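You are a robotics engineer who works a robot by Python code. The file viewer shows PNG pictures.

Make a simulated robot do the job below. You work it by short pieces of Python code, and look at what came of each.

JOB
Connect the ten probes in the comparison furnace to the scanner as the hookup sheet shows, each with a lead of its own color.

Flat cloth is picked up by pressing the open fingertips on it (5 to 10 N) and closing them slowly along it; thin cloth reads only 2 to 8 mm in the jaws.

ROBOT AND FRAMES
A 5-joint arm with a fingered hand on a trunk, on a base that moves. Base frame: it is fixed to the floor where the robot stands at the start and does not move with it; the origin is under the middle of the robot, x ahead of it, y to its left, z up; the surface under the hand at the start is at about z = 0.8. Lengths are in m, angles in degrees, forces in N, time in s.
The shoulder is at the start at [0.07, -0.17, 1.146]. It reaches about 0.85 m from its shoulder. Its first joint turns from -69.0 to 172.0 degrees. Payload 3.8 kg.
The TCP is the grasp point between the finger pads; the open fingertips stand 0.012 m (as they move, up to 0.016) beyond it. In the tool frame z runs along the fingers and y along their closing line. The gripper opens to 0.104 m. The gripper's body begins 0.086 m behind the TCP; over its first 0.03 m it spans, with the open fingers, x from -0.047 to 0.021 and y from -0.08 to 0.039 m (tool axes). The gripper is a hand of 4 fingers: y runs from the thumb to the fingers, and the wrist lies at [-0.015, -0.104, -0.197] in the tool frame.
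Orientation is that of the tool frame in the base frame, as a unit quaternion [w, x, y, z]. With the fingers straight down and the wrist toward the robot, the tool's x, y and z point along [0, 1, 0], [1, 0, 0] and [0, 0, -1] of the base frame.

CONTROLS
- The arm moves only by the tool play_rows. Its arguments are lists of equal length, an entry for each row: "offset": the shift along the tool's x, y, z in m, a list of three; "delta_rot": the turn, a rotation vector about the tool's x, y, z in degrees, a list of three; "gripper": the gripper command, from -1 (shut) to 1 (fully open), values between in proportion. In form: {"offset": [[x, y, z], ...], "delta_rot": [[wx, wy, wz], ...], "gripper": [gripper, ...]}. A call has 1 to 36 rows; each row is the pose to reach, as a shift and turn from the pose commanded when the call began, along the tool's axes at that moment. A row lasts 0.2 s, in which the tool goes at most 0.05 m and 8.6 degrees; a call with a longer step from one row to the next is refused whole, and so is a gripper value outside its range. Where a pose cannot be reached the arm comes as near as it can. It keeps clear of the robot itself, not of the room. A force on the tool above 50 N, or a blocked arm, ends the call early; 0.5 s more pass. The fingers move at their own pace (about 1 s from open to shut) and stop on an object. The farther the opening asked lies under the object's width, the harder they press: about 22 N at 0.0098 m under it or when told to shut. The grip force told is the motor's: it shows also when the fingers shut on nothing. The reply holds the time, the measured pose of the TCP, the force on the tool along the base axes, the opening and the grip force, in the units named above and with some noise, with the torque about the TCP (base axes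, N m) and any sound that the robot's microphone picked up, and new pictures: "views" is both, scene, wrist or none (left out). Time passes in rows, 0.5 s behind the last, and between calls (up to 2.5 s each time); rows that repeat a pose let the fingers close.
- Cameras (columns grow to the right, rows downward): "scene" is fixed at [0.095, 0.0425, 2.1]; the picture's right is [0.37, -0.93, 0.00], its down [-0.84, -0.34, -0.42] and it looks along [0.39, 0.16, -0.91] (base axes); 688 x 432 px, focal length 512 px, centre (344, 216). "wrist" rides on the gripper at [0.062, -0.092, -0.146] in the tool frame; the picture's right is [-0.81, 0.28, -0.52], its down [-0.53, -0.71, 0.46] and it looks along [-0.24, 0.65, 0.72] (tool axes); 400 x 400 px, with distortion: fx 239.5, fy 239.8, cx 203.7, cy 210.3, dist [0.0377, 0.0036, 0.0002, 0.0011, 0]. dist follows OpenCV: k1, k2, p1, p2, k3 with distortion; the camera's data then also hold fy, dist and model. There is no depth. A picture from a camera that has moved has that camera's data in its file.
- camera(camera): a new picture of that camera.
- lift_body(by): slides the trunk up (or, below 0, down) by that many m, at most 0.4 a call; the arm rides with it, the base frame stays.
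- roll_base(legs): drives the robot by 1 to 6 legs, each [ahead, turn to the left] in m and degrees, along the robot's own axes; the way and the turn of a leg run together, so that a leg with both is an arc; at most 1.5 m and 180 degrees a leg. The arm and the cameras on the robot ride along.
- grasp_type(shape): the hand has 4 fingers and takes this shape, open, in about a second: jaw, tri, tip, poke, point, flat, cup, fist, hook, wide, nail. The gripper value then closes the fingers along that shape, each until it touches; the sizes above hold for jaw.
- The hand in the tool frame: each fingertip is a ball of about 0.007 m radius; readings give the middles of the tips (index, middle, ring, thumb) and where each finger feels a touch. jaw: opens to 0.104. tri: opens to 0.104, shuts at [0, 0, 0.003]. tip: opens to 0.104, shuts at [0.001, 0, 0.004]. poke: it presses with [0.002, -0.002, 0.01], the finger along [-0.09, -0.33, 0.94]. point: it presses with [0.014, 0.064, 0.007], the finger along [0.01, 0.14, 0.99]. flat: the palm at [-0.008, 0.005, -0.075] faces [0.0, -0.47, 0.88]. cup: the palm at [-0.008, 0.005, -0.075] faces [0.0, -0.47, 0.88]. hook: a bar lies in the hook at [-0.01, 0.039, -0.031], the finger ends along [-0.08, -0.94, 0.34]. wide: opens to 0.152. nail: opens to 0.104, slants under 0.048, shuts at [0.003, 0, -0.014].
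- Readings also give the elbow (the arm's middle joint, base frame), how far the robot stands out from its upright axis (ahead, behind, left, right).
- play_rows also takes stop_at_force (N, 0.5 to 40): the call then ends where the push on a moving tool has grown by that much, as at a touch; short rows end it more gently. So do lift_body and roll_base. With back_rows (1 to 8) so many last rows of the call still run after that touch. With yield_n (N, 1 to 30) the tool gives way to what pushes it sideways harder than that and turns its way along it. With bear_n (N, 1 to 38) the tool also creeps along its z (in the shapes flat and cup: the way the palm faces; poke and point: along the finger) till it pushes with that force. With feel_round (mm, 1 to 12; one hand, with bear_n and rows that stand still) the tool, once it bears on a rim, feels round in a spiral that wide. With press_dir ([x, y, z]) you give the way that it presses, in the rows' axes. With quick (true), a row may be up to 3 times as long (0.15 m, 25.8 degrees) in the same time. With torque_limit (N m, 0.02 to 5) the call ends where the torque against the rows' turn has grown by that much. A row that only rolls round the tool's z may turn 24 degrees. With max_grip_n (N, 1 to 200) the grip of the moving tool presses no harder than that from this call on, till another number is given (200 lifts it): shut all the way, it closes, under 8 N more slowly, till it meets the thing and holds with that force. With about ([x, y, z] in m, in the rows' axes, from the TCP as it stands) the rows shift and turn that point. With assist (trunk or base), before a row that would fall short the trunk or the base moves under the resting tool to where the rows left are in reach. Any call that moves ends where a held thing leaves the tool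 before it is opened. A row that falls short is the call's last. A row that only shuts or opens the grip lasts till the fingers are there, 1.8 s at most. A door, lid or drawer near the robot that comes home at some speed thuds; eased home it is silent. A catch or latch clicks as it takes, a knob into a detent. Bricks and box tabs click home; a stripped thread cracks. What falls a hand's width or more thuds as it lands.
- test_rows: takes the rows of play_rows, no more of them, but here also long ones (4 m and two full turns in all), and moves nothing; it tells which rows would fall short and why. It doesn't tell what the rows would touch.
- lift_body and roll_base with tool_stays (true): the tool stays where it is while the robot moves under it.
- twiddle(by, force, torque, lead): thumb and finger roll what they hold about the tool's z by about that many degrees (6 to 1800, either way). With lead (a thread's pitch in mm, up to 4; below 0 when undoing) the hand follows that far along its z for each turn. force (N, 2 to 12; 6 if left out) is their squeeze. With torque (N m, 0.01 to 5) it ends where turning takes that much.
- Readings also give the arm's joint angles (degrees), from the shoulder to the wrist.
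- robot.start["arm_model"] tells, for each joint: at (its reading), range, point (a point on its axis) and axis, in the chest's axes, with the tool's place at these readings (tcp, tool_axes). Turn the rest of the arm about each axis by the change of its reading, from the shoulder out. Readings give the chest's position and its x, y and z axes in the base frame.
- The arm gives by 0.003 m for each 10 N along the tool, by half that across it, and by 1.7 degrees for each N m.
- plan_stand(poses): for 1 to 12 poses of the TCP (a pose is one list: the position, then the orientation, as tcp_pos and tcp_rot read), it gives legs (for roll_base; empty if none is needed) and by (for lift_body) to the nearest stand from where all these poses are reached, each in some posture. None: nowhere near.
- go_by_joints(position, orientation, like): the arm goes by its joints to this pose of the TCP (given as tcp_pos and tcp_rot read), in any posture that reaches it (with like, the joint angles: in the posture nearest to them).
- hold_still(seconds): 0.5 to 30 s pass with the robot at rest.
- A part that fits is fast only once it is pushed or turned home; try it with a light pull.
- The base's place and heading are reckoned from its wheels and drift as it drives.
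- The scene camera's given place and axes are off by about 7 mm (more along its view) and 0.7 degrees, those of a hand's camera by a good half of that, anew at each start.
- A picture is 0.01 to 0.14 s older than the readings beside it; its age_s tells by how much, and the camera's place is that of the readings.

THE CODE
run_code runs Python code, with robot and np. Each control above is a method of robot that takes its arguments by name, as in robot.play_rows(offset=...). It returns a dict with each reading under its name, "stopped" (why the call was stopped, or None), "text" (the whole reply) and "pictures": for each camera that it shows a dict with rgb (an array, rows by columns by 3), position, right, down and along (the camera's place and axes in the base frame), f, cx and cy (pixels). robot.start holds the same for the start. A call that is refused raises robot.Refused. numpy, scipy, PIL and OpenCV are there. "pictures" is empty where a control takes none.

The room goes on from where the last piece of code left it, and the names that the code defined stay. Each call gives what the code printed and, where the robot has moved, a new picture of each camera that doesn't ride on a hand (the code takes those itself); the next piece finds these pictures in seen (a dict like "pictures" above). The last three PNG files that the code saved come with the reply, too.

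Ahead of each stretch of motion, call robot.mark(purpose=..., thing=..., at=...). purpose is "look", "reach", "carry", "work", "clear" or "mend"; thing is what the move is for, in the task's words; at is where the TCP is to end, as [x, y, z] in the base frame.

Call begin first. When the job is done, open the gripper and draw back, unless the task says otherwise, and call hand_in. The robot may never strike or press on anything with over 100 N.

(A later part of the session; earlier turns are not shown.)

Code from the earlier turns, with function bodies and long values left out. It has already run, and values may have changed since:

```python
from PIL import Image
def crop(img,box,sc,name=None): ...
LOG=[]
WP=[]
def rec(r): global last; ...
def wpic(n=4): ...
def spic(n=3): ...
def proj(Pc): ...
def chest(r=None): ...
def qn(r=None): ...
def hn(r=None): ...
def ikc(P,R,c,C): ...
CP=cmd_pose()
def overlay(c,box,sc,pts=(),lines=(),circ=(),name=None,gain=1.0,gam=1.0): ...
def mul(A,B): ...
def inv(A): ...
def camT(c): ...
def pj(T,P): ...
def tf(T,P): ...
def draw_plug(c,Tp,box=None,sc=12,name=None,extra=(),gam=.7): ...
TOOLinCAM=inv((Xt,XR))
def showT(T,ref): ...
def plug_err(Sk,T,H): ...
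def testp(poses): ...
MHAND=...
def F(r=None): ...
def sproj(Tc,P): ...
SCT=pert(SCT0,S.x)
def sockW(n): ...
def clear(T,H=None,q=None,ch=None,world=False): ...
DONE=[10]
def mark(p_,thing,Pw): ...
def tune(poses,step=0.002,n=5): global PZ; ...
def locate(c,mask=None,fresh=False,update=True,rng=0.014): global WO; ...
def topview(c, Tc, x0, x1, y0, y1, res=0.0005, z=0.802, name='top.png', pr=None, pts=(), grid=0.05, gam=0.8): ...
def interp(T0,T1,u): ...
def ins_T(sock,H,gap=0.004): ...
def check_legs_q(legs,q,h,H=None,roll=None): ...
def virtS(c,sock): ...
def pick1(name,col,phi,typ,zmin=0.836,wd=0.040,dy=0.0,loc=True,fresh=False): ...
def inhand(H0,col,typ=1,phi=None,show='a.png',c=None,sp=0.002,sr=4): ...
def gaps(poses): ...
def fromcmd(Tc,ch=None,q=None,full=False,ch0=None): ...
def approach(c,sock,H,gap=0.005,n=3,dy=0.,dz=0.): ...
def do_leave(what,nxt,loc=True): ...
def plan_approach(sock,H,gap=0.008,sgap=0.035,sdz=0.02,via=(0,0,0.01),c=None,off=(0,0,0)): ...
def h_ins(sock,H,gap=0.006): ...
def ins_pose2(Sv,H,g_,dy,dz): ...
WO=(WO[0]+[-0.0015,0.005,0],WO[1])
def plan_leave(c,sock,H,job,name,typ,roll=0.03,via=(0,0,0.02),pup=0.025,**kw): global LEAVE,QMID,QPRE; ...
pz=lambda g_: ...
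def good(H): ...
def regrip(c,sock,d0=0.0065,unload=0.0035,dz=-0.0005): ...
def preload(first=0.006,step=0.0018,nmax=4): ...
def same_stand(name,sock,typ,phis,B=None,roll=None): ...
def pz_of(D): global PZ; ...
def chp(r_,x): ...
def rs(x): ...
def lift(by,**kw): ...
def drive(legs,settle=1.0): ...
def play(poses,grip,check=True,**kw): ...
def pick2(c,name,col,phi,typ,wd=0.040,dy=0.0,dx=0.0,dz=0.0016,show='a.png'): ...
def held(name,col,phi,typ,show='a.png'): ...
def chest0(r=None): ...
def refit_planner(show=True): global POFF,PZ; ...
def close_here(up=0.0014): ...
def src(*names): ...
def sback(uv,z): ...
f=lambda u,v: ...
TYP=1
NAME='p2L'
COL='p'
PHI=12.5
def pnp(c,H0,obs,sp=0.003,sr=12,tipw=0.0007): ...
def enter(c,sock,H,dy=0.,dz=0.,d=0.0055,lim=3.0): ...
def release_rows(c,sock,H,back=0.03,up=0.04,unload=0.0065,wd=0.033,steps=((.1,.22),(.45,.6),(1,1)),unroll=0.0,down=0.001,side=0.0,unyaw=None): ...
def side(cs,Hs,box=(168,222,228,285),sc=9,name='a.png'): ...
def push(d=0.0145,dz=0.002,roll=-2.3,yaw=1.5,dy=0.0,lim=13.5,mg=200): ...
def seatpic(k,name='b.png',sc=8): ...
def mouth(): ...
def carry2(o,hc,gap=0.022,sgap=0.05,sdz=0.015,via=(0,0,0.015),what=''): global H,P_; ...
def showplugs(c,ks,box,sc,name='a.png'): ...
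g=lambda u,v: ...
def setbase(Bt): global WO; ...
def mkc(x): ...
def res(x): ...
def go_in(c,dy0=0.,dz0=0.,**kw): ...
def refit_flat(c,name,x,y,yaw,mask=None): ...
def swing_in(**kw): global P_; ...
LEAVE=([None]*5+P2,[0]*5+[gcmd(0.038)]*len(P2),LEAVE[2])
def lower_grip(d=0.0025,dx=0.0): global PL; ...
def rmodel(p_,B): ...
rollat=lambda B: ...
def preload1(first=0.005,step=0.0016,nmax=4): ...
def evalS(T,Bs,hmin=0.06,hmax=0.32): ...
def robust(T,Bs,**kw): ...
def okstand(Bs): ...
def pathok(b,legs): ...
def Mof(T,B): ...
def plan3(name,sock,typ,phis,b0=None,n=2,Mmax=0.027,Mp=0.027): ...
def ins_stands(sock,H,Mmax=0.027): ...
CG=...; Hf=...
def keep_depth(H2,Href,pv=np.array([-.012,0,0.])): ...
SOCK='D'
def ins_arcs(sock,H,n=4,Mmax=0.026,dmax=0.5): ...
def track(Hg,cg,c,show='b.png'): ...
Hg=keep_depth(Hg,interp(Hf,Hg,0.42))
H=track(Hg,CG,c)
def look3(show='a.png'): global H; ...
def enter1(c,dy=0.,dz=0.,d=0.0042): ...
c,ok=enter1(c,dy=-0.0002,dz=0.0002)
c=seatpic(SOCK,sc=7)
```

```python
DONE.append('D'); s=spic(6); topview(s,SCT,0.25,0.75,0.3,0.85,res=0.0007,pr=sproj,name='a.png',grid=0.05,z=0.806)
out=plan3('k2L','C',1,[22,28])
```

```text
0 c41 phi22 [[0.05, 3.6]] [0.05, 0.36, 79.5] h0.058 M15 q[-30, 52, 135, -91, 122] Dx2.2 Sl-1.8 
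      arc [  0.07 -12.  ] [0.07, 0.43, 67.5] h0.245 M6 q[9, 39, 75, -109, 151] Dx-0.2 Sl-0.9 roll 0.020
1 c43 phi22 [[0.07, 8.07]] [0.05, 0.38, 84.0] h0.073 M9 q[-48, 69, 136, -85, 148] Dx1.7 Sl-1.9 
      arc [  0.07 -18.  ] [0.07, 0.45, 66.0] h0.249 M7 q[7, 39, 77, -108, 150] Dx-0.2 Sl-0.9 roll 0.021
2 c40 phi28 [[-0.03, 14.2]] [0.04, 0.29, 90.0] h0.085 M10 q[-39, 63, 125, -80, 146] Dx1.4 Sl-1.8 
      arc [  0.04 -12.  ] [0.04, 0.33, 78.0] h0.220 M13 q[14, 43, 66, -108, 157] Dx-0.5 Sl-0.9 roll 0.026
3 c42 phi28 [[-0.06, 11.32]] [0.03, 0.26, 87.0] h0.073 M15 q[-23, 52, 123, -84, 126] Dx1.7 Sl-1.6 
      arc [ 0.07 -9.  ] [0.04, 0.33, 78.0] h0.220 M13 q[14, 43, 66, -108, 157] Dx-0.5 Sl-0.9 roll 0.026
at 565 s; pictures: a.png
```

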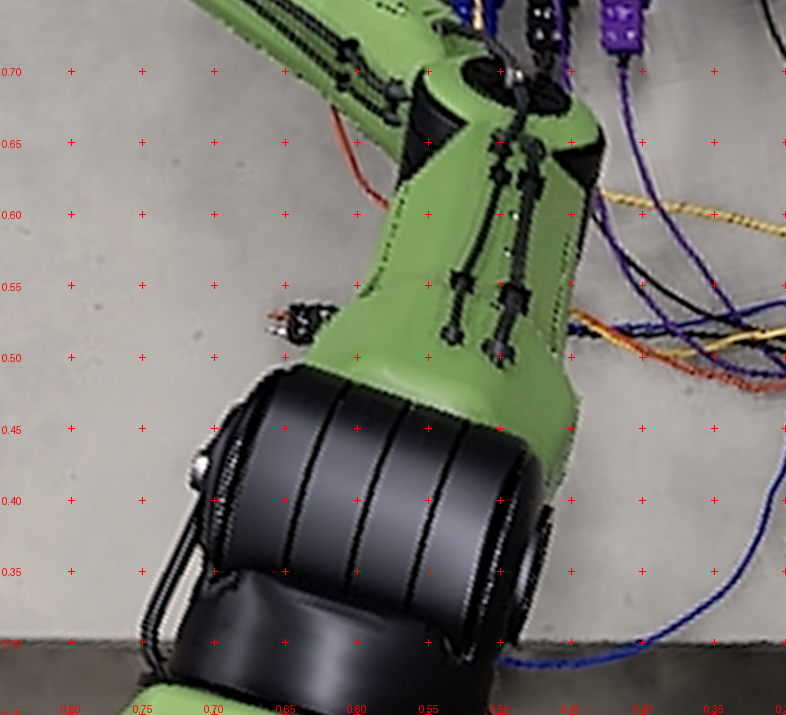

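```python
K1=dict(back=0.012,up=0.026,steps=((.2,.25),(.6,.62),(1,1)),wd2=0.038)
plan_leave(c,'D',H,out[2],'k2L',1,roll=0.018,unload=0.009,side=-0.0045,unyaw=2.5,down=0.0005,wd=0.033,via=(-0.01,0,0.015),**K1)
P_=LEAVE[0]; Qs=np.array([ikc(*T,*chest())[0] for T in P_]); print(Qs[:,3].round(0)); print([min(v[0] for k,v in clear(T).items()) for T in P_]); print('QPRE',QPRE.round(0),'QMID',QMID.round(0))
```

```text
pre: h0.088 turn [ 1.61 -1.96  0.16] q [-43.  70. 128. -82. 154.] clear {'table': (0.028, 1)}
safe q [-43.  70. 128. -82. 154.] target [-43.  70. 128. -82. 154.]
legs [[-0.026, 14.199]] end [ 0.0358  0.289  89.4196] hand [[0.59, 0.51, 1.0], [0.56, 0.57, 1.0], [0.52, 0.62, 1.0]] leg dist 0.576 max bx 0.039 clear {}
release clear {'probeU': (0.016, 1, 0), 'probeL': (0.052, 0, 0), 'plugs': (-0.001, 1, 0)} 
swing 14 [ -43.   43.   75. -110.  154.] [  9.  70. 128. -82. 156.] {'probeU': (0.04, 0, 0), 'plugs': (0.026, 1, 0)}
  path [[0.735, 0.475, 0.947], [0.733, 0.476, 0.949], [0.701, 0.485, 0.966], [0.66, 0.492, 0.984], [0.626, 0.498, 0.999], [0.597, 0.505, 1.003], [0.593, 0.505, 1.003]]
19 every row is in reach
gaps [8, 8, 10, 13, 11, 7, 3, 3]
[-103. -103. -105. -107. -110. -110. -109. -108. -107. -106. -104. -101.  -98.  -95.  -92.  -88.  -85.  -83.  -82.]
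[-0.001, -0.001, 0.005, 0.014, 0.024, 0.026, 0.031, 0.037, 0.044, 0.054, 0.065, 0.076, 0.087, 0.097, 0.107, 0.115, 0.124, 0.129, 0.133]
QPRE [-43.  70. 128. -82. 154.] QMID [-43.  70. 128. -82. 154.]
at 565 s; pictures: scene
```

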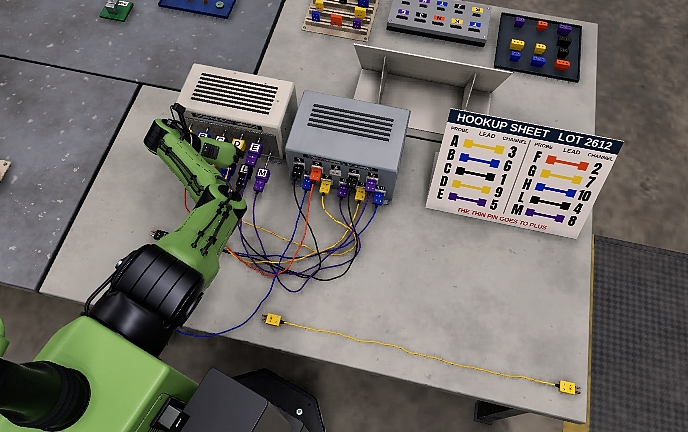

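```python
c=do_leave('yellow lead\'s plug in probe D','black lead\'s free plug',loc=False)
if c is not None:
    c['Tw']=mul(WO,camT(c)); topview(c,c['Tw'],0.3,0.7,0.45,0.8,res=0.0006,name='a.png',grid=0.05,z=0.806)
```

```text
t566.6 w0.0324 F [0.5 0.3 0.3] q [  10.   42.   72. -110.  157.] h0.250
   at [0.731  0.4764 0.9386] gap10 err [-4.   1.8 -8.7]
t570.0 w0.0364 F [0.  0.  0.1] q [-45.  72. 129. -82. 156.] h0.250
   at [0.5903 0.5024 1.0015] gap3 err [-2.3 -2.9 -1.2]
t571.4 w0.0364 F [-0.3 -0.5 -0.7] q [-46.  73. 127. -79. 158.] h0.250
   at [0.5203 0.6068 0.9973] gap4
  base [ 0.0355  0.2873 89.4208] roll 0.0116 pitch 0.0001 poff [ 4. -4. -0.]
at 572 s; pictures: scene, b.png, a.png
```

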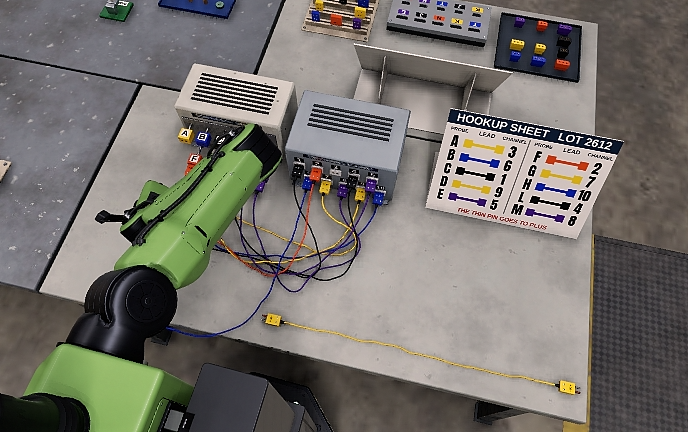

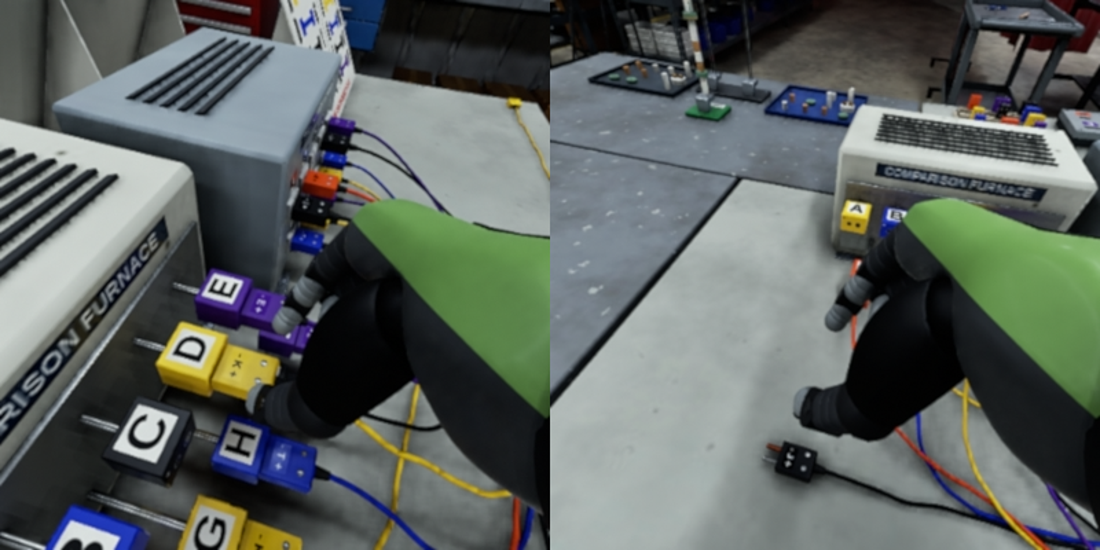

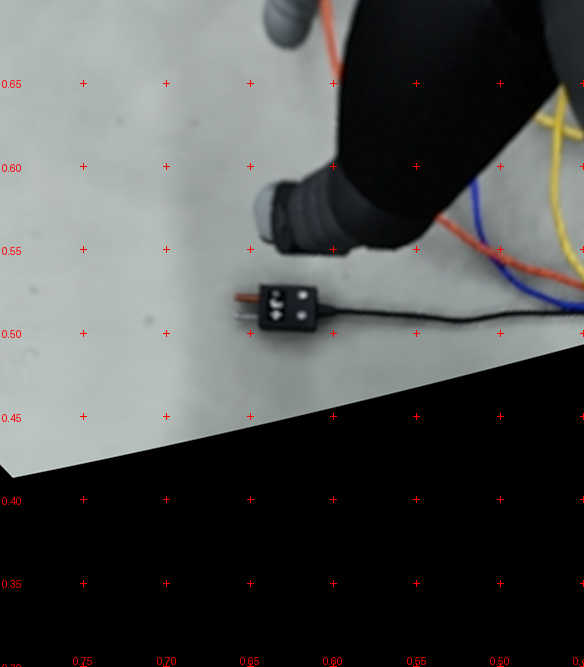

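```python
refit_flat(c,'k2L',0.5145,0.627,88)
c=pick1(NAME,COL,PHI,TYP,wd=0.038,loc=False)
```

```text
k2L mid [0.5148 0.6272 0.8064] yaw 87.3 {'n': 67, 'ns': 2, 'rms': 0.15}
to go [  -5.8   12.3 -182.3] [-1.37  1.94 -0.38] off-square [-3.24 10.19  2.63]
h exact [(np.float64(0.09), array([-36.4,  60.7, 122.5, -78.1, 143. ]))] by -0.160
t574.8 w0.0364 F [ 0.1 -0.4  0. ] q [-46.  73. 126. -79. 158.] h0.090
   at [0.5206 0.6049 0.8386] gap5 err [ 0.3 -1.9  1.2]
k2L score 0.60 mid [0.516  0.6271 0.8064] yaw 87.7 moved [ 1.2 -0.1  0. ] {'n': 48, 'ns': 1, 'rms': 0.13}
to go [ -4.8  13.3 -22.8] [-1.27  1.9  -0.03] off-square [-0.  0.  0.] M1 {'table': (0.005, 1)}
at 575 s; pictures: scene, a.png
```

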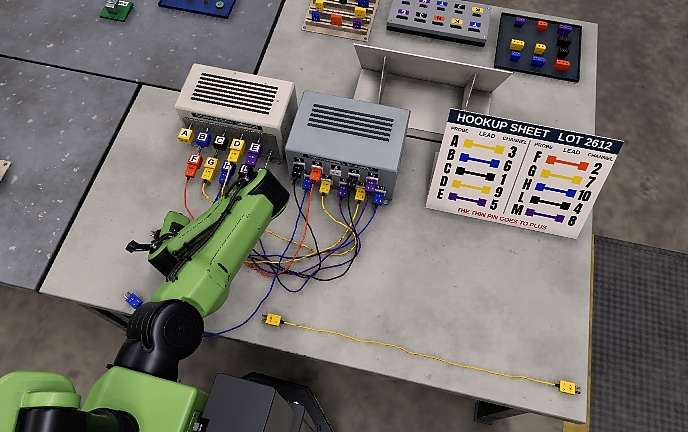

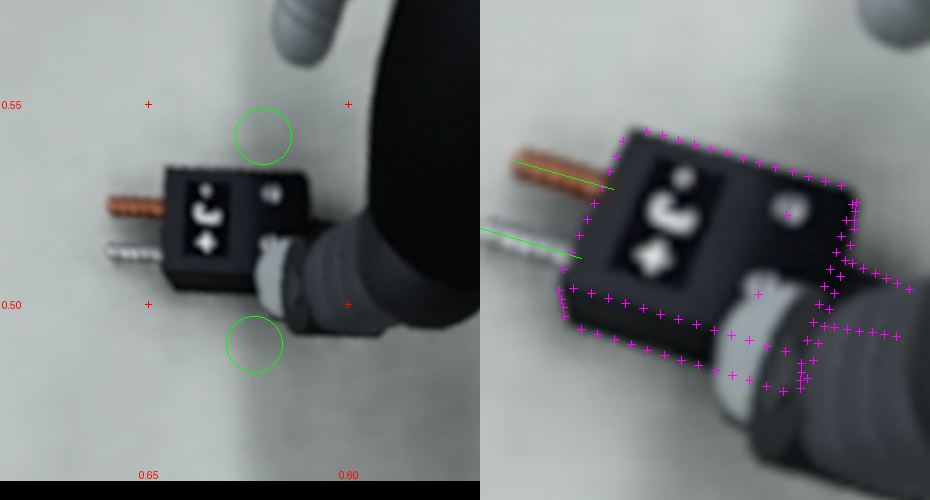

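```python
def grab(c,wd=0.038,dz=0.0017,w=0.42):
    global H,Hf,Hg,CG
    Hf=pick2(c,NAME,COL,PHI,TYP,wd=wd,dz=dz)
    if Hf is None: return False
    CG=WP[-1]; print(good(Hf),(tf(inv(Hf),np.array(last['fingertips'])[[0,3]])*1e3).round(1).tolist()); H2=inhand(Hf,COL,TYP,c=CG,sp=0.003,sr=2,show='b.png')
    H=Hg=keep_depth(H2,interp(Hf,H2,w)); return good(Hf)
ok=grab(c); SOCK='C'
if ok: o2=ins_arcs(SOCK,H)
```

```text
t578.4 w0.0232 F [ 0.   0.  -0.1] q [-36.  60. 122. -78. 142.] h0.090
   at [0.5138 0.6211 0.8157] gap2 err [-2.6 -1.8 -1.3]
grip 18.3
{'n': 28, 'ns': 1, 'rms': 0.32} tool z 0.8162 in-hand offset [-1.3  0.7 -1.7] rot [ 0.11 -0.08  2.18]
True [[-21.5, -18.5, 7.7], [-21.7, 17.6, 7.6]]
in-hand offset [-1.6  1.4 -0.5] rot [ 0.96 -0.61  2.29] {'n': 28, 'ns': 1, 'rms': 0.32} tips in plug frame [[-21.2, -19.1, 6.7], [-21.4, 17.0, 6.2]]
0 c19 [  0.05 -11.  ] [0.04, 0.34, 78.42] h0.237 M13 q[15, 42, 61, -106, 158] Dx-0.6 Sl-1.0 roll 0.025 dh 0.029
1 c19 [ 0. -7.] [0.04, 0.29, 82.42] h0.212 M8 q[20, 44, 56, -107, 157] Dx-0.9 Sl-0.9 roll 0.025 dh 0.035
2 c20 [  0.09 -13.  ] [0.05, 0.38, 76.42] h0.272 M15 q[10, 41, 61, -101, 160] Dx-0.5 Sl-1.1 roll 0.024 dh 0.023
3 c20 [ 0.04 -8.  ] [0.04, 0.33, 81.42] h0.274 M14 q[16, 42, 50, -98, 160] Dx-0.9 Sl-1.2 roll 0.024 dh 0.021
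at 578 s; pictures: scene, a.png, b.png
```

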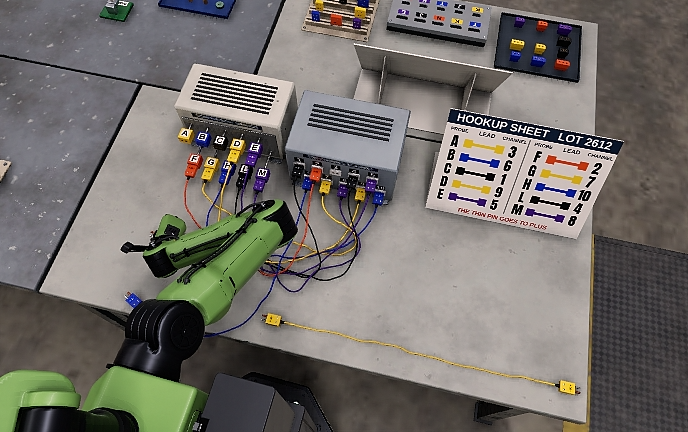

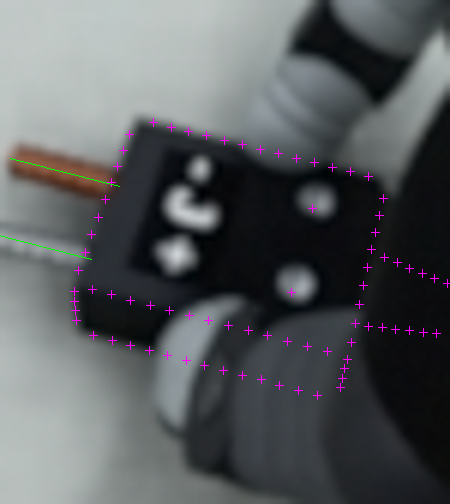

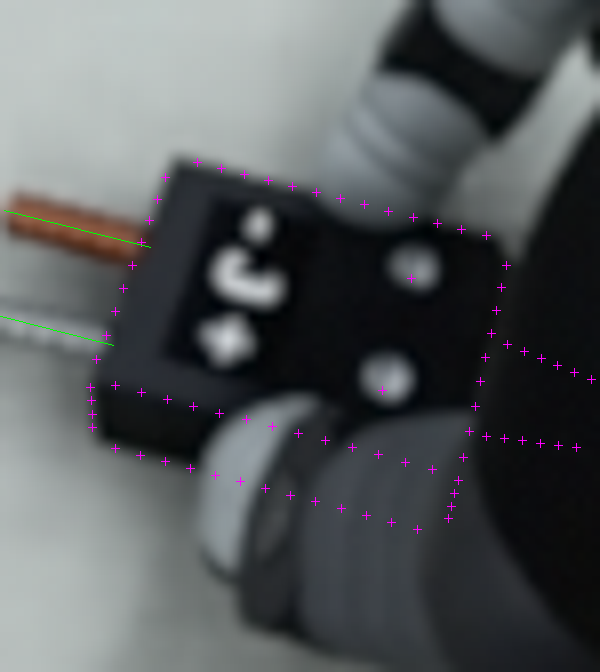

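```python
Hf=lower_grip(0.0018,-0.0015)
if Hf is not None:
    CG=WP[-1]; H2=inhand(Hf,COL,TYP,c=CG,sp=0.003,sr=2,show='b.png')
```

```text
t580.8 w0.0241 F [-0.4  0.1  1.9] q [-36.  60. 122. -77. 142.] h0.090
   at [0.5147 0.6208 0.812 ] gap3 err [-1.3 -0.4 -3.3]
grip 18.1
{'n': 31, 'ns': 2, 'rms': 0.4} tool z 0.8134 in-hand offset [0.5 1.  1.1] rot [-0.06 -0.06  4.97]
[[-22.4, -17.5, 5.4], [-22.3, 16.3, 6.1]]
in-hand offset [0.2 1.8 2.7] rot [1.97 0.27 4.93] {'n': 31, 'ns': 2, 'rms': 0.39} tips in plug frame [[-22.1, -18.2, 4.5], [-22.0, 15.6, 3.9]]
at 581 s; pictures: scene, a.png, b.png
```

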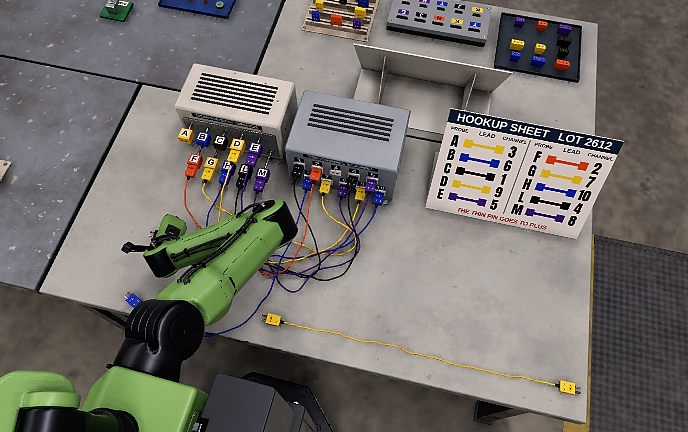

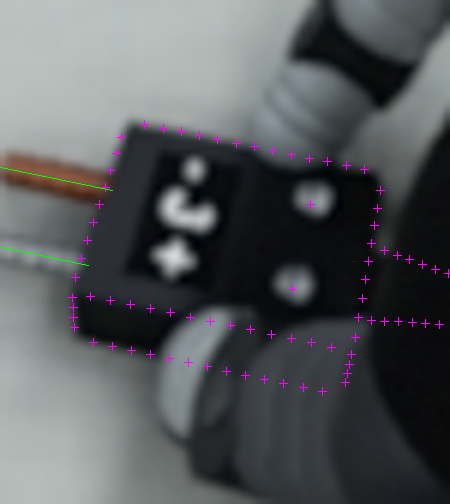

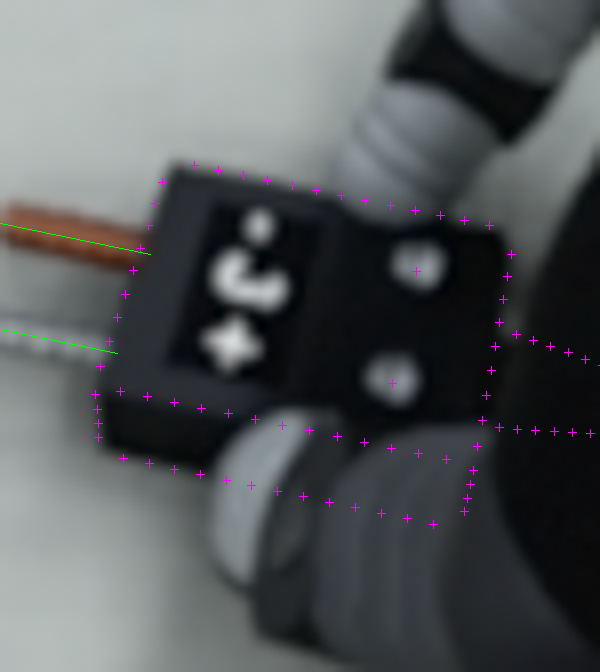

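```python
H=Hg=interp(Hf,H2,0.42); o2=ins_arcs(SOCK,H)
```

```text
0 c19 [  0.06 -12.  ] [0.04, 0.35, 77.42] h0.228 M11 q[15, 42, 63, -108, 160] Dx-0.6 Sl-0.9 roll 0.025 dh 0.031
1 c19 [ 0. -6.] [0.04, 0.29, 83.42] h0.225 M8 q[21, 44, 51, -105, 160] Dx-1.1 Sl-1.0 roll 0.024 dh 0.029
2 c19 [ 0.03 -9.  ] [0.04, 0.32, 80.42] h0.229 M10 q[18, 43, 57, -106, 160] Dx-0.8 Sl-0.9 roll 0.025 dh 0.030
3 c20 [  0.1 -14. ] [0.05, 0.39, 75.42] h0.264 M13 q[10, 41, 63, -103, 161] Dx-0.5 Sl-1.1 roll 0.024 dh 0.024
at 581 s; pictures: none, as the robot has not moved
```

```python
o=o2[0]; mark('carry','black lead\'s plug to probe C',ins_T(SOCK,H,0.007)[0]); check_legs_q([o[0]],qn(),0.228,H,roll=0.025)
r=lift(0.228-hn()); print('grip',r['finger_force'])
if not r['stopped']:
    r=drive([o[0]]); print('grip',r['finger_force'])
    c=wpic(6); locate(c,MHAND,fresh=True); H=track(Hg,CG,c,show='a.png'); crop(c['rgb'],(0,0,400,400),2,'b.png'); hi=h_ins(SOCK,H)
    P_=plan_approach(SOCK,H,gap=0.012,sgap=0.035,sdz=0.012,via=(0,0,0.0))
```

```text
legs [[0.06, -12.0]] end [ 0.0424  0.3468 77.4208] hand [[0.53, 0.62, 0.94], [0.56, 0.6, 0.94], [0.59, 0.57, 0.94]] leg dist 0.547 max bx 0.042 clear {}
t582.7 w0.0232 F [ 0.2  0.4 -0.3] q [-36.  60. 122. -78. 142.] h0.228
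   at [0.5159 0.6204 0.9515] gap1 err [ 1.2 -0.5  1.6]
grip 17.7
t584.4 w0.0232 F [-0.7  0.3 -0.1] q [-36.  61. 124. -80. 142.] h0.227
   at [0.5852 0.575  0.9566] gap6
  base [ 0.0395  0.347  77.3208] roll 0.0204 pitch 0.0002 poff [ 4. -4.  0.]
grip 17.7
coarse [ 0. -1.  0.] 16.6
{'ne': 135, 'holes': ['A+', 'A-'], 'mad': 0.18, 'shift': array([3.9, 1.8, 7. ]), 'rot': array([ 0.07,  2.34, -0.49]), 'sd': array([0.6 , 0.96, 1.36])}
  WO change at hand [3.9 0.8 7. ] yaw -0.49
label shift [-0.47 -0.76] cc 0.98
screw shift [-1.11 -0.11]
screw shift [-0.45  0.  ]
tips moved [0.7 0.4 0.2]
moved [0.5 0.  0.1] [-0.   0.1 -2.2] tips [ 0.5 -1.4  0.1]
ins [0.04, 0.35, 76.83] h0.235 M0 q[12, 41, 66, -107, 159] Dx-0.4 Sl-1.0
rows 15 [ -35.   40.   73. -118.  143.] [  9.  60. 124. -81. 163.] end rot [-0.93 -0.63 -0.1 ] {'probeU': (0.018, 12, 14), 'probeL': (0.045, 1, 14), 'plugs': (0.01, 0, 14)} gaps [6, 8, 9, 9, 8, 6, 3, 1, 2]
  path [[0.593, 0.576, 0.957], [0.617, 0.566, 0.949], [0.642, 0.554, 0.937], [0.669, 0.543, 0.928], [0.69, 0.529, 0.923], [0.714, 0.528, 0.911]] every row is in reach
at 585 s; pictures: scene, a.png, b.png
```

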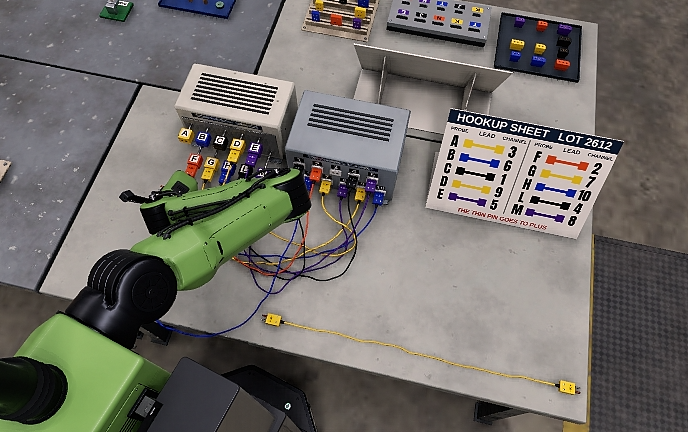

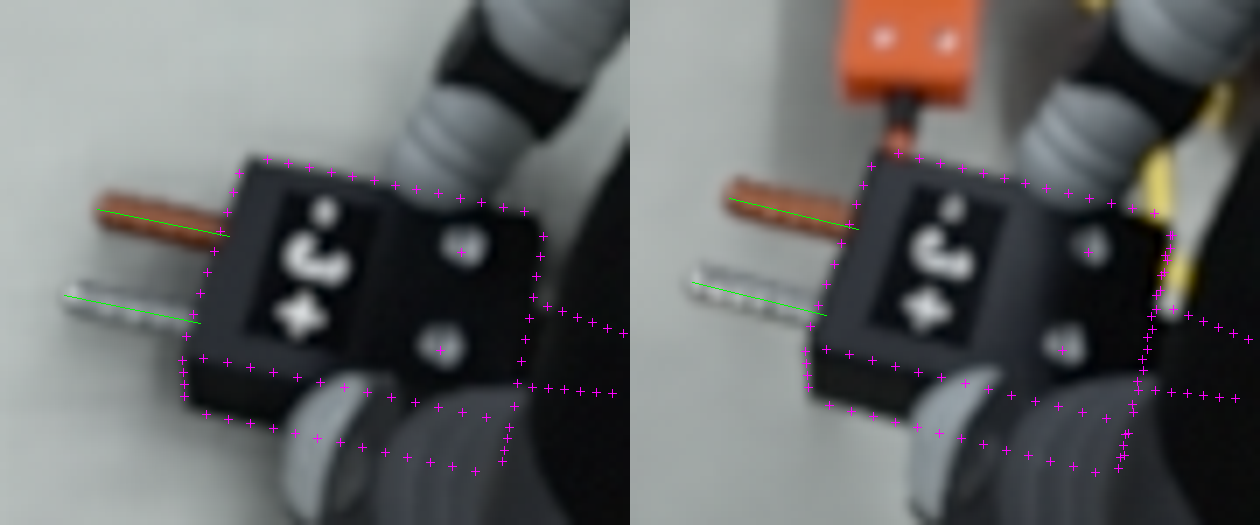

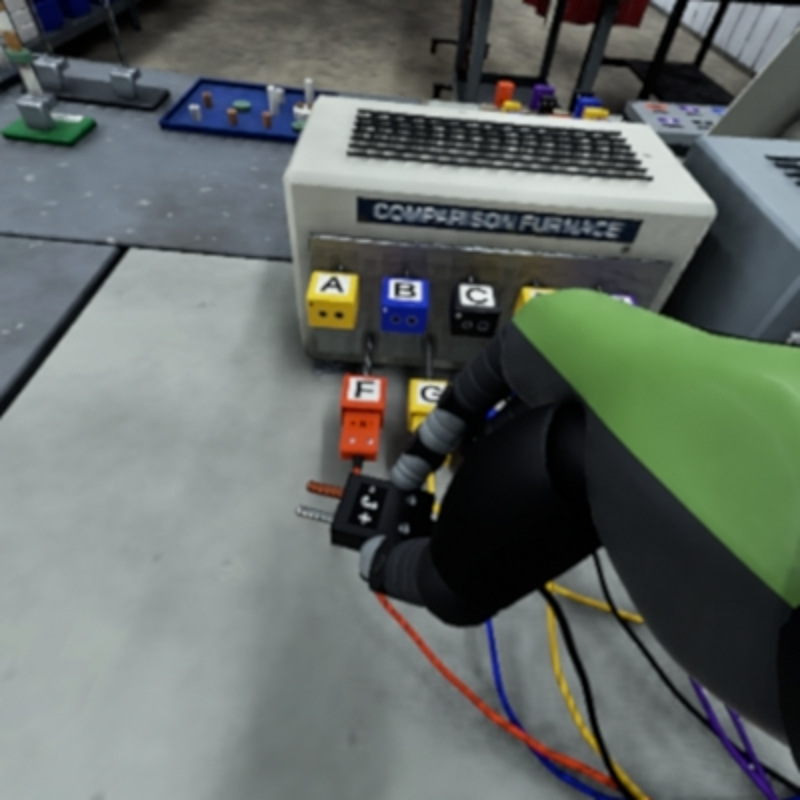

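```python
def swing1(gap=0.010,sgap=0.024,sdz=0.008,via=(0,0,0.0),off=(0,0,0)):
    global P_
    P_=plan_approach(SOCK,H,gap=gap,sgap=sgap,sdz=sdz,via=via,off=off)
    if not testp(P_).startswith('every'): tune(P_)
    Qs=np.array([ikc(*T,*chest())[0] for T in P_]); print(testp(P_)[:60],gaps(P_),Qs.min(0).round(0),Qs.max(0).round(0))
    if testp(P_).startswith('every') and Qs[:,3].min()>-115.5 and Qs[:,4].max()<169 and Qs[:,1].max()<79 and max(gaps(P_))<28:
        r=play(P_,-1); print('grip',r['finger_force']); c=wpic(4); locate(c,MHAND,fresh=True); return look3()
c=swing1(off=(0,0,-0.003))
```

```text
rows 15 [ -35.   41.   73. -116.  143.] [  9.  60. 124. -81. 162.] end rot [-1.06 -0.7  -0.13] {'probeU': (0.016, 12, 14), 'probeL': (0.044, 1, 14), 'plugs': (0.009, 0, 14)} gaps [6, 8, 9, 9, 8, 6, 3, 1, 2]
  path [[0.593, 0.576, 0.954], [0.619, 0.566, 0.946], [0.646, 0.555, 0.934], [0.675, 0.544, 0.925], [0.7, 0.53, 0.919], [0.716, 0.528, 0.911]] every row is in reach
every row is in reach [6, 8, 9, 9, 8, 6, 3, 1, 1] [ -35.   41.   73. -116.  143.] [  9.  60. 124. -81. 162.]
at 585 s; pictures: scene
```

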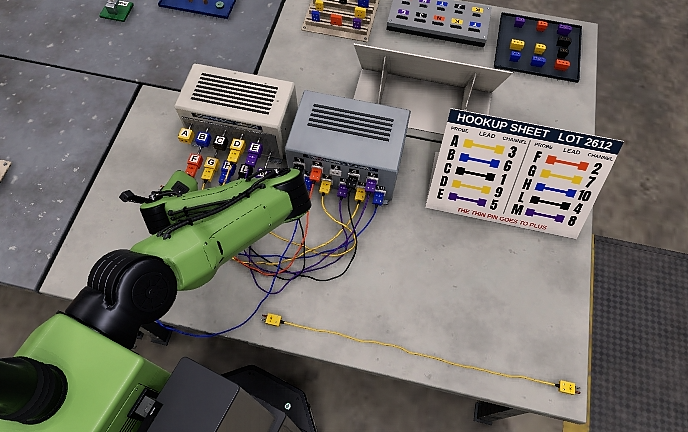

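```python
print([j['range'] for j in robot.start['arm_model']['joints']] if 'joints' in robot.start['arm_model'] else robot.start['arm_model'])
c=swing1(gap=0.009,sgap=0.02,sdz=0.006,off=(0,0,-0.003))
```

```text
{'at': [27.63, -0.94, 0.0, 128.46, 0.0, -117.53, -0.13], 'range': [[-66.0, 170.0], [-23.0, 147.0], [0.0, 0.0], [2.0, 144.0], [0.0, 0.0], [-115.0, 115.0], [-172.0, 172.0]], 'point': [[0.0415, -0.1005, -0.003], [0.0415, -0.1697, -0.003], [0.091, -0.168, -0.0921], [0.2323, -0.1641, -0.2854], [0.2944, -0.1646, -0.2129], [0.3681, -0.1666, -0.0348], [0.4034, -0.1657, -0.077]], 'axis': [[0.0, -1.0, -0.0001], [-0.8742, 0.0, -0.4857], [0.0, 0.0, 0.0], [0.008, -0.9999, -0.0144], [0.0, 0.0, 0.0], [0.008, -0.9999, -0.0144], [0.6425, 0.0161, -0.7661]], 'slides': [False, False, False, False, False, False, False], 'tcp': [0.4825, -0.148, -0.2262], 'tool_axes': [[-0.0098, 0.9999, 0.0129], [0.9986, 0.0091, 0.0521], [0.052, 0.0134, -0.9986]]}
rows 15 [ -35.   41.   73. -115.  143.] [  9.  60. 124. -81. 162.] end rot [-1.05 -0.69 -0.13] {'probeU': (0.015, 12, 14), 'probeL': (0.044, 1, 14), 'plugs': (0.009, 0, 14)} gaps [6, 8, 8, 9, 8, 6, 3, 1, 2]
  path [[0.593, 0.576, 0.954], [0.62, 0.566, 0.945], [0.647, 0.555, 0.933], [0.677, 0.545, 0.924], [0.703, 0.531, 0.917], [0.717, 0.528, 0.911]] every row is in reach
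every row is in reach [6, 8, 8, 9, 8, 6, 3, 1, 1] [ -35.   41.   73. -115.  143.] [  9.  60. 124. -81. 162.]
t589.5 w0.0232 F [-0.4 -0.2 -0.8] q [  10.   41.   72. -113.  161.] h0.227
   at [0.715  0.5278 0.9139] gap3 err [-2.3 -0.3 -0.3]
grip 18.3
coarse [-4.  1.  0.] 10.7
{'ne': 273, 'holes': [], 'mad': 0.26, 'shift': array([ 0.3, -0.4, -1.3]), 'rot': array([-0.03, -0.18,  0.21]), 'sd': array([0.08, 0.06, 0.16])}
  WO change at hand [-3.7  0.6 -1.3] yaw 0.21
{'ne': 274, 'holes': [], 'mad': 0.26, 'shift': array([-0. , -0. , -1.2]), 'rot': array([-0.01, -0.13,  0.  ]), 'sd': array([0.08, 0.06, 0.16])}
  WO change at hand [-0.  -0.  -1.2] yaw 0.00
label shift [-0.67 -1.83] cc 0.95
screw shift [-1.61 -0.71]
screw shift [-1.08 -0.2 ]
tips moved [ 0.   0.2 -0.3]
moved [ 0.9 -0.5 -0.1] [ 1.  -2.  -2.9] tips [ 1.  -2.3  1.2]
pins [-13.3   0.2   3.4] rot [ 0.05 -2.63 -0.76]
at 590 s; pictures: scene, a.png
```

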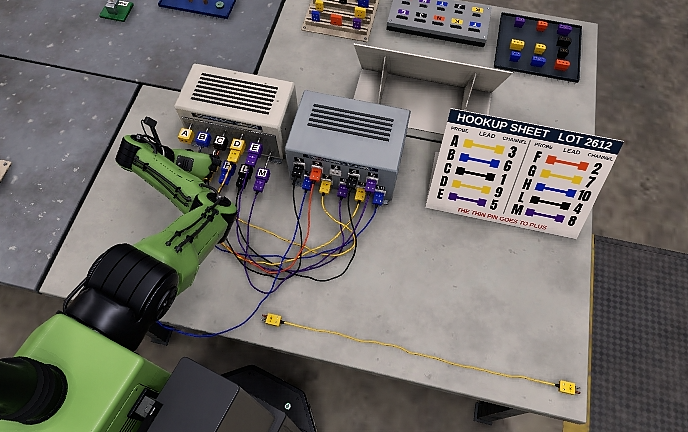

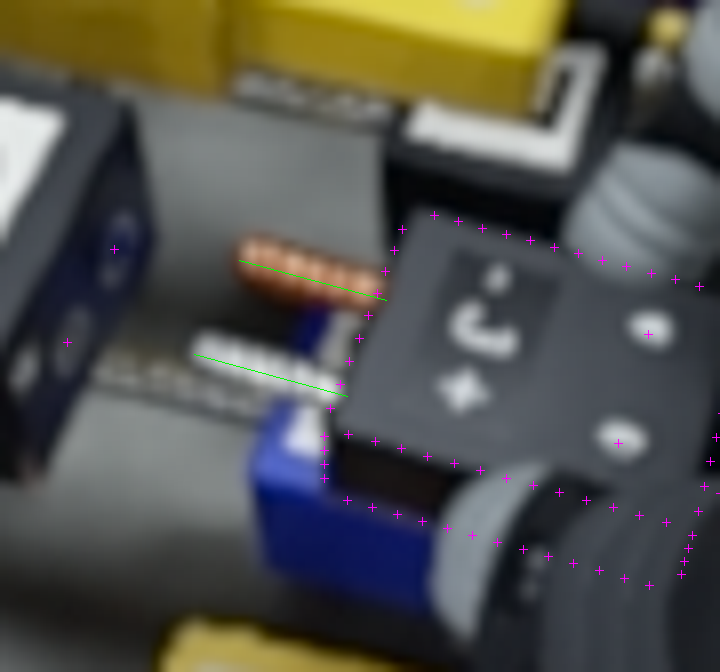

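```python
for r_ in LOG[-6:]: print(r_['clock'],r_['finger_force'],r_['fingertips'][0],r_['fingertips'][3],r_['touch'][0],r_['touch'][3])
H2=inhand(H,COL,TYP,c=c,sp=0.0007,sr=3,show=None); H2=keep_depth(H2,H,np.array([-.022,0,0])); print(plug_err(sockW(SOCK),mul(c['Tw'],TOOLinCAM),H2),showT(H2,Hg[1])[-1])
side([CG,c],[None,None],box=(140,215,230,290),sc=9,name='a.png')
```

```text
578.4 18.3 [0.0015, 0.0179, 0.0033] [0.0001, -0.0182, 0.0025] [0.0009, 0.014, 0.0024] [-0.0004, -0.0129, 0.0023]
580.8 18.1 [0.0034, 0.0167, 0.0036] [0.0012, -0.017, 0.0017] [0.0017, 0.0131, 0.0038] [0.0008, -0.0142, 0.0022]
582.7 17.7 [0.0034, 0.0167, 0.0036] [0.0026, -0.018, 0.0019] [0.0014, 0.0131, 0.0027] [0.0023, -0.013, 0.0028]
584.4 17.8 [0.0034, 0.0167, 0.0036] [0.0026, -0.018, 0.0019] [0.002, 0.0131, 0.0024] [0.0023, -0.0127, 0.0031]
585.4 17.7 [0.0034, 0.0167, 0.0036] [0.0026, -0.018, 0.0019] [0.0018, 0.0133, 0.0035] [0.0018, -0.0128, 0.0027]
589.5 18.3 [0.002, 0.0176, 0.0037] [0.0023, -0.0183, 0.0022] [0.002, 0.0128, 0.0034] [0.0038, -0.0128, 0.0019]
in-hand offset [1.8 0.5 1.7] rot [ 1.95 -1.6   2.48] {'n': 33, 'ns': 2, 'rms': 0.44} tips in plug frame [[-24.0, -17.8, 4.8], [-22.8, 18.2, 5.0]]
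(array([-0.013 ,  0.0001,  0.0035]), array([ 0.12, -2.4 , -0.35])) [ 1.09 -1.75 -2.46]
at 590 s; pictures: a.png
```

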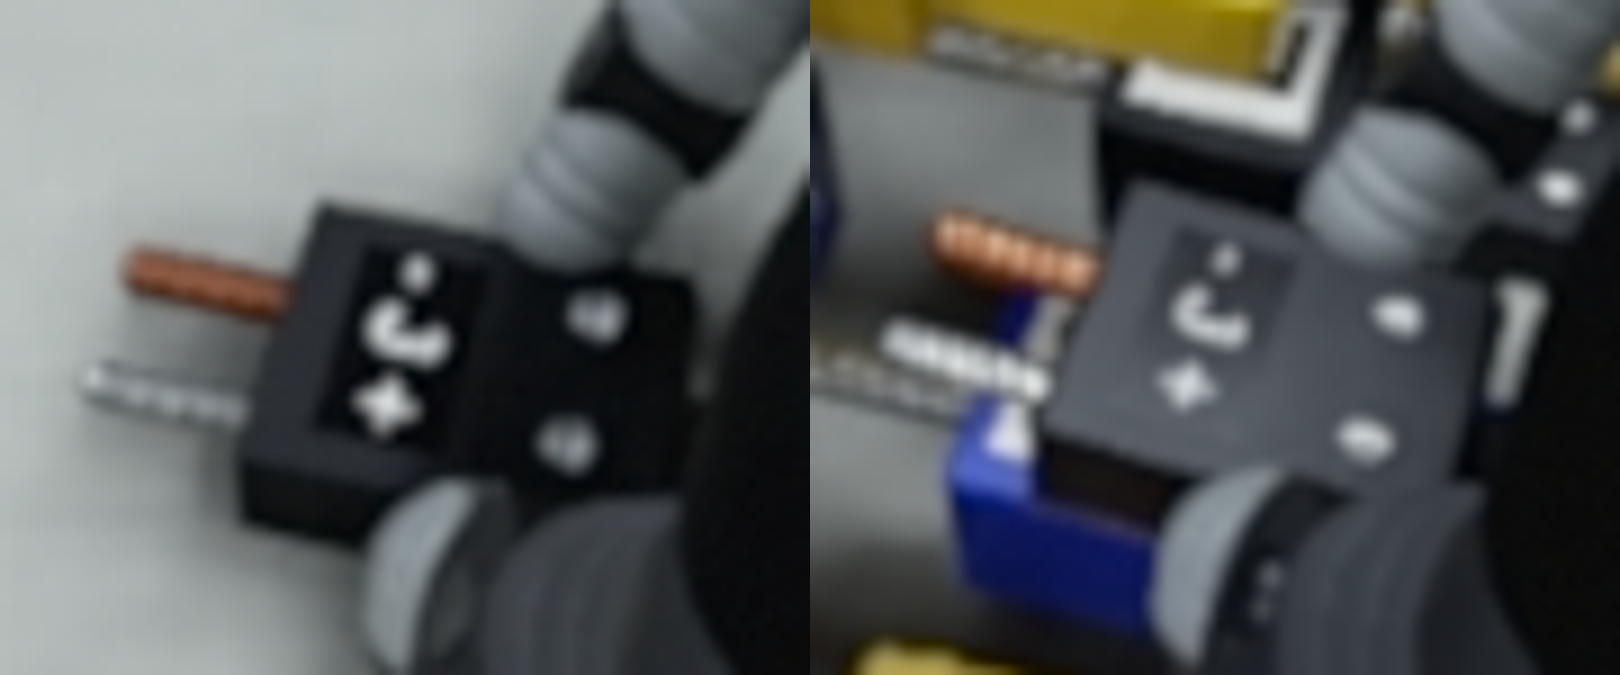

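```python
r=approach(c,SOCK,H,gap=0.0035,n=3); c=look3()
```

```text
{'probeU': (0.008, 13, 2), 'probeL': (0.044, 1, 2), 'plugs': (0.008, 0, 1)}
t591.1 w0.0226 F [ 0.2  0.9 -0.7] q [  11.   42.   68. -111.  158.] h0.227
   at [0.7228 0.5283 0.9104] gap3 err [-1.   1.1 -2.6]
{'ne': 252, 'holes': [], 'mad': 0.27, 'shift': array([-0.5, -0. , -0. ]), 'rot': array([-0.04,  0.01,  0.04]), 'sd': array([0.06, 0.05, 0.14])}
  WO change at hand [-0.5 -0.  -0. ] yaw 0.04
label shift [-0.22 -1.22] cc 0.94
screw shift [-1.11 -0.14]
screw shift [-0.27  0.5 ]
tips moved [-0.7  0.6 -0.1]
moved [0.4 0.  0. ] [ 1.3 -1.1 -3.4] tips [ 0.5 -2.1  0.7]
pins [-3.6  0.2 -0.6] rot [-0.53  0.31 -0.43]
at 591 s; pictures: scene, a.png
```

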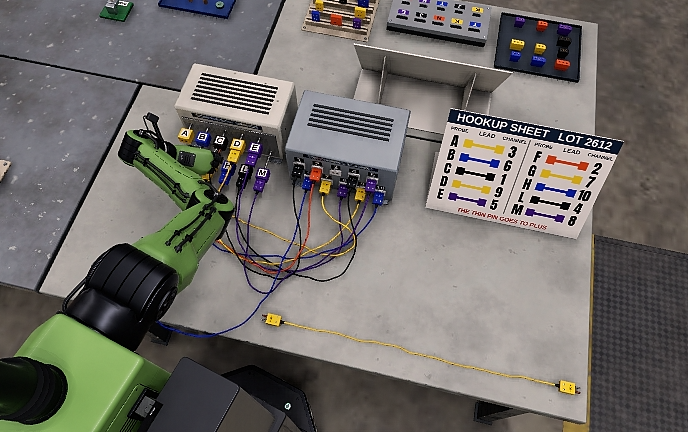

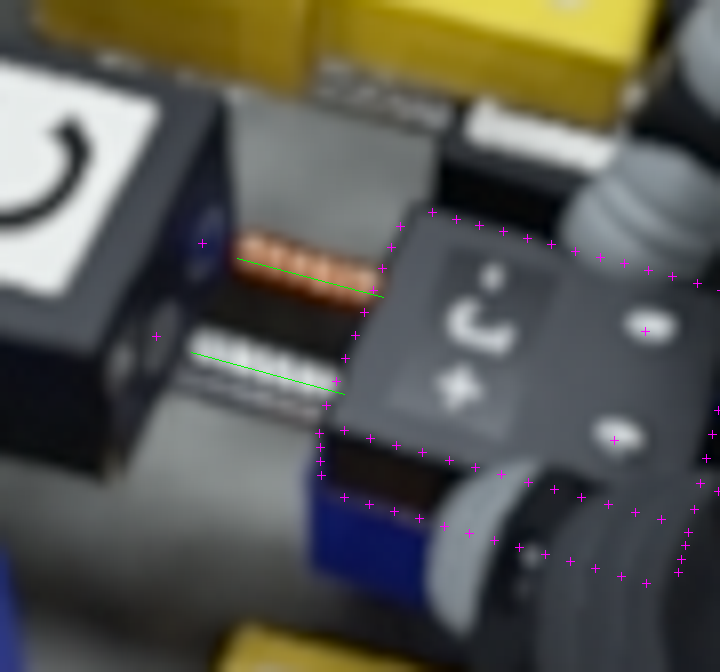

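```python
mark('work','black lead\'s plug into probe C',ins_T(SOCK,H,-0.015)[0])
c,ok=enter1(c,dy=0.0,dz=0.0002,d=0.0045); print(ok,last['finger_force'])
if ok and last['finger_force']>16:
    r=push(d=0.0205,dz=0.0005,roll=0,yaw=-2.5,dy=0.0028,lim=17); mouth(); c=seatpic(SOCK,sc=7)
```

```text
t592.5 w0.0224 F [-4.8 -0.7  0.3] q [  12.   42.   67. -110.  157.] h0.227
   at [0.727  0.5248 0.9127] gap5 err [-4.5 -1.9 -0.7]
{'ne': 249, 'holes': [], 'mad': 0.27, 'shift': array([ 0.7, -0. , -0.9]), 'rot': array([ 0.07, -0.11,  0.03]), 'sd': array([0.06, 0.05, 0.14])}
  WO change at hand [ 0.7 -0.  -0.9] yaw 0.03
label shift [1.16 0.1 ] cc 0.94
screw shift [0.51 0.42]
screw shift [0.79 0.73]
tips moved [-0.8  0.7 -0.2]
moved [-0.7  0.  -0.4] [ 0.7  0.1 -1.6] tips [-0.7 -1.  -0.5]
pins [ 1.8 -0.2 -0.8] rot [-0.94  1.04  1.93]
False 18.1
at 593 s; pictures: scene, a.png
```

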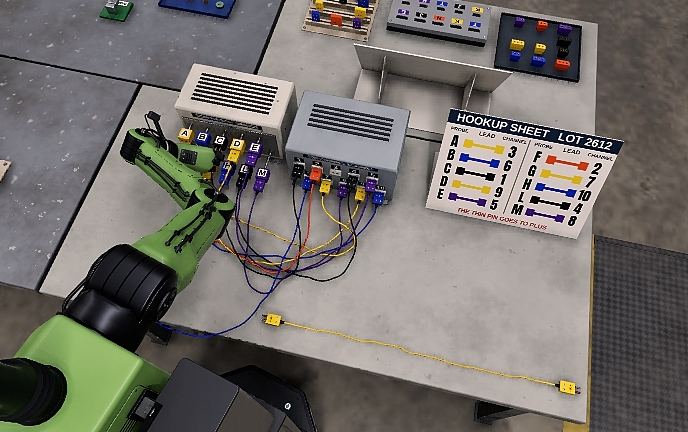

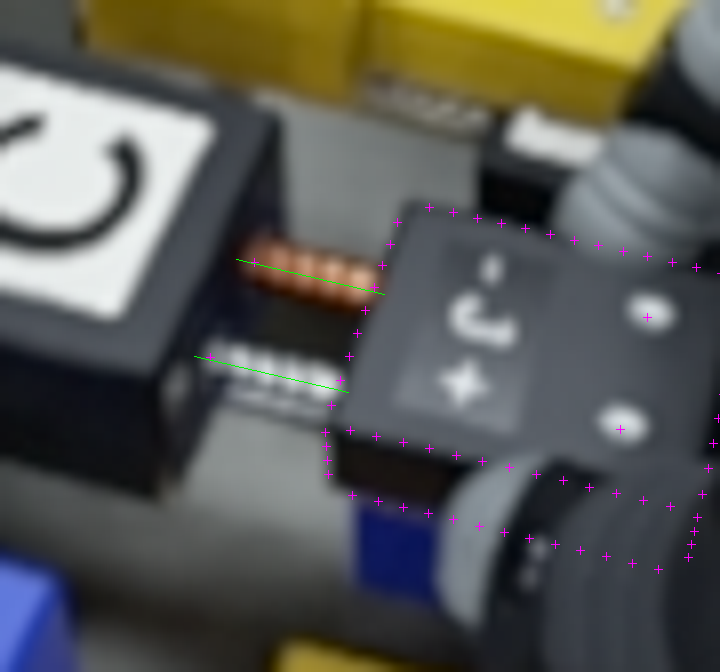

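```python
mouth(); print(last['ft_torque'],last['fingertips'][0],last['fingertips'][3])
cp=WP[-2]; c=wpic(14); locate(c,MHAND); S=sockW(SOCK); hp=[S[0]+[0,s_*.00555,0] for s_ in(1,-1)]; box=(132,220,182,268); ims=[]
for c_ in(cp,c):
    lines=[pj(c_['Tw'],[h_+[0,0.003*np.cos(a),0.003*np.sin(a)] for a in np.linspace(0,6.29,20)]) for h_ in hp]; ims.append(overlay(c_,box,16,lines=lines,gam=.5))
im=Image.new('RGB',(ims[0].width*2,ims[0].height)); im.paste(ims[0],(0,0)); im.paste(ims[1],(ims[0].width,0)); im.save('a.png'); print(c['Tw'][0],(S[0]-c['Tw'][0])/np.linalg.norm(S[0]-c['Tw'][0]))
```

```text
on plug F [ 4.8  0.8 -0.3] M [-0.03  0.01 -0.03]
[0.02, 0.02, 0.0] [0.0015, 0.0166, 0.0028] [0.0015, -0.0182, 0.002]
{'ne': 246, 'holes': [], 'mad': 0.27, 'shift': array([-0. ,  0. , -0.9]), 'rot': array([ 0.06, -0.09, -0.  ]), 'sd': array([0.06, 0.05, 0.14])}
  WO change at hand [-0.   0.  -0.9] yaw -0.00
[0.7216 0.6221 1.0631] [ 0.2411 -0.4935 -0.8357]
at 593 s; pictures: a.png
```

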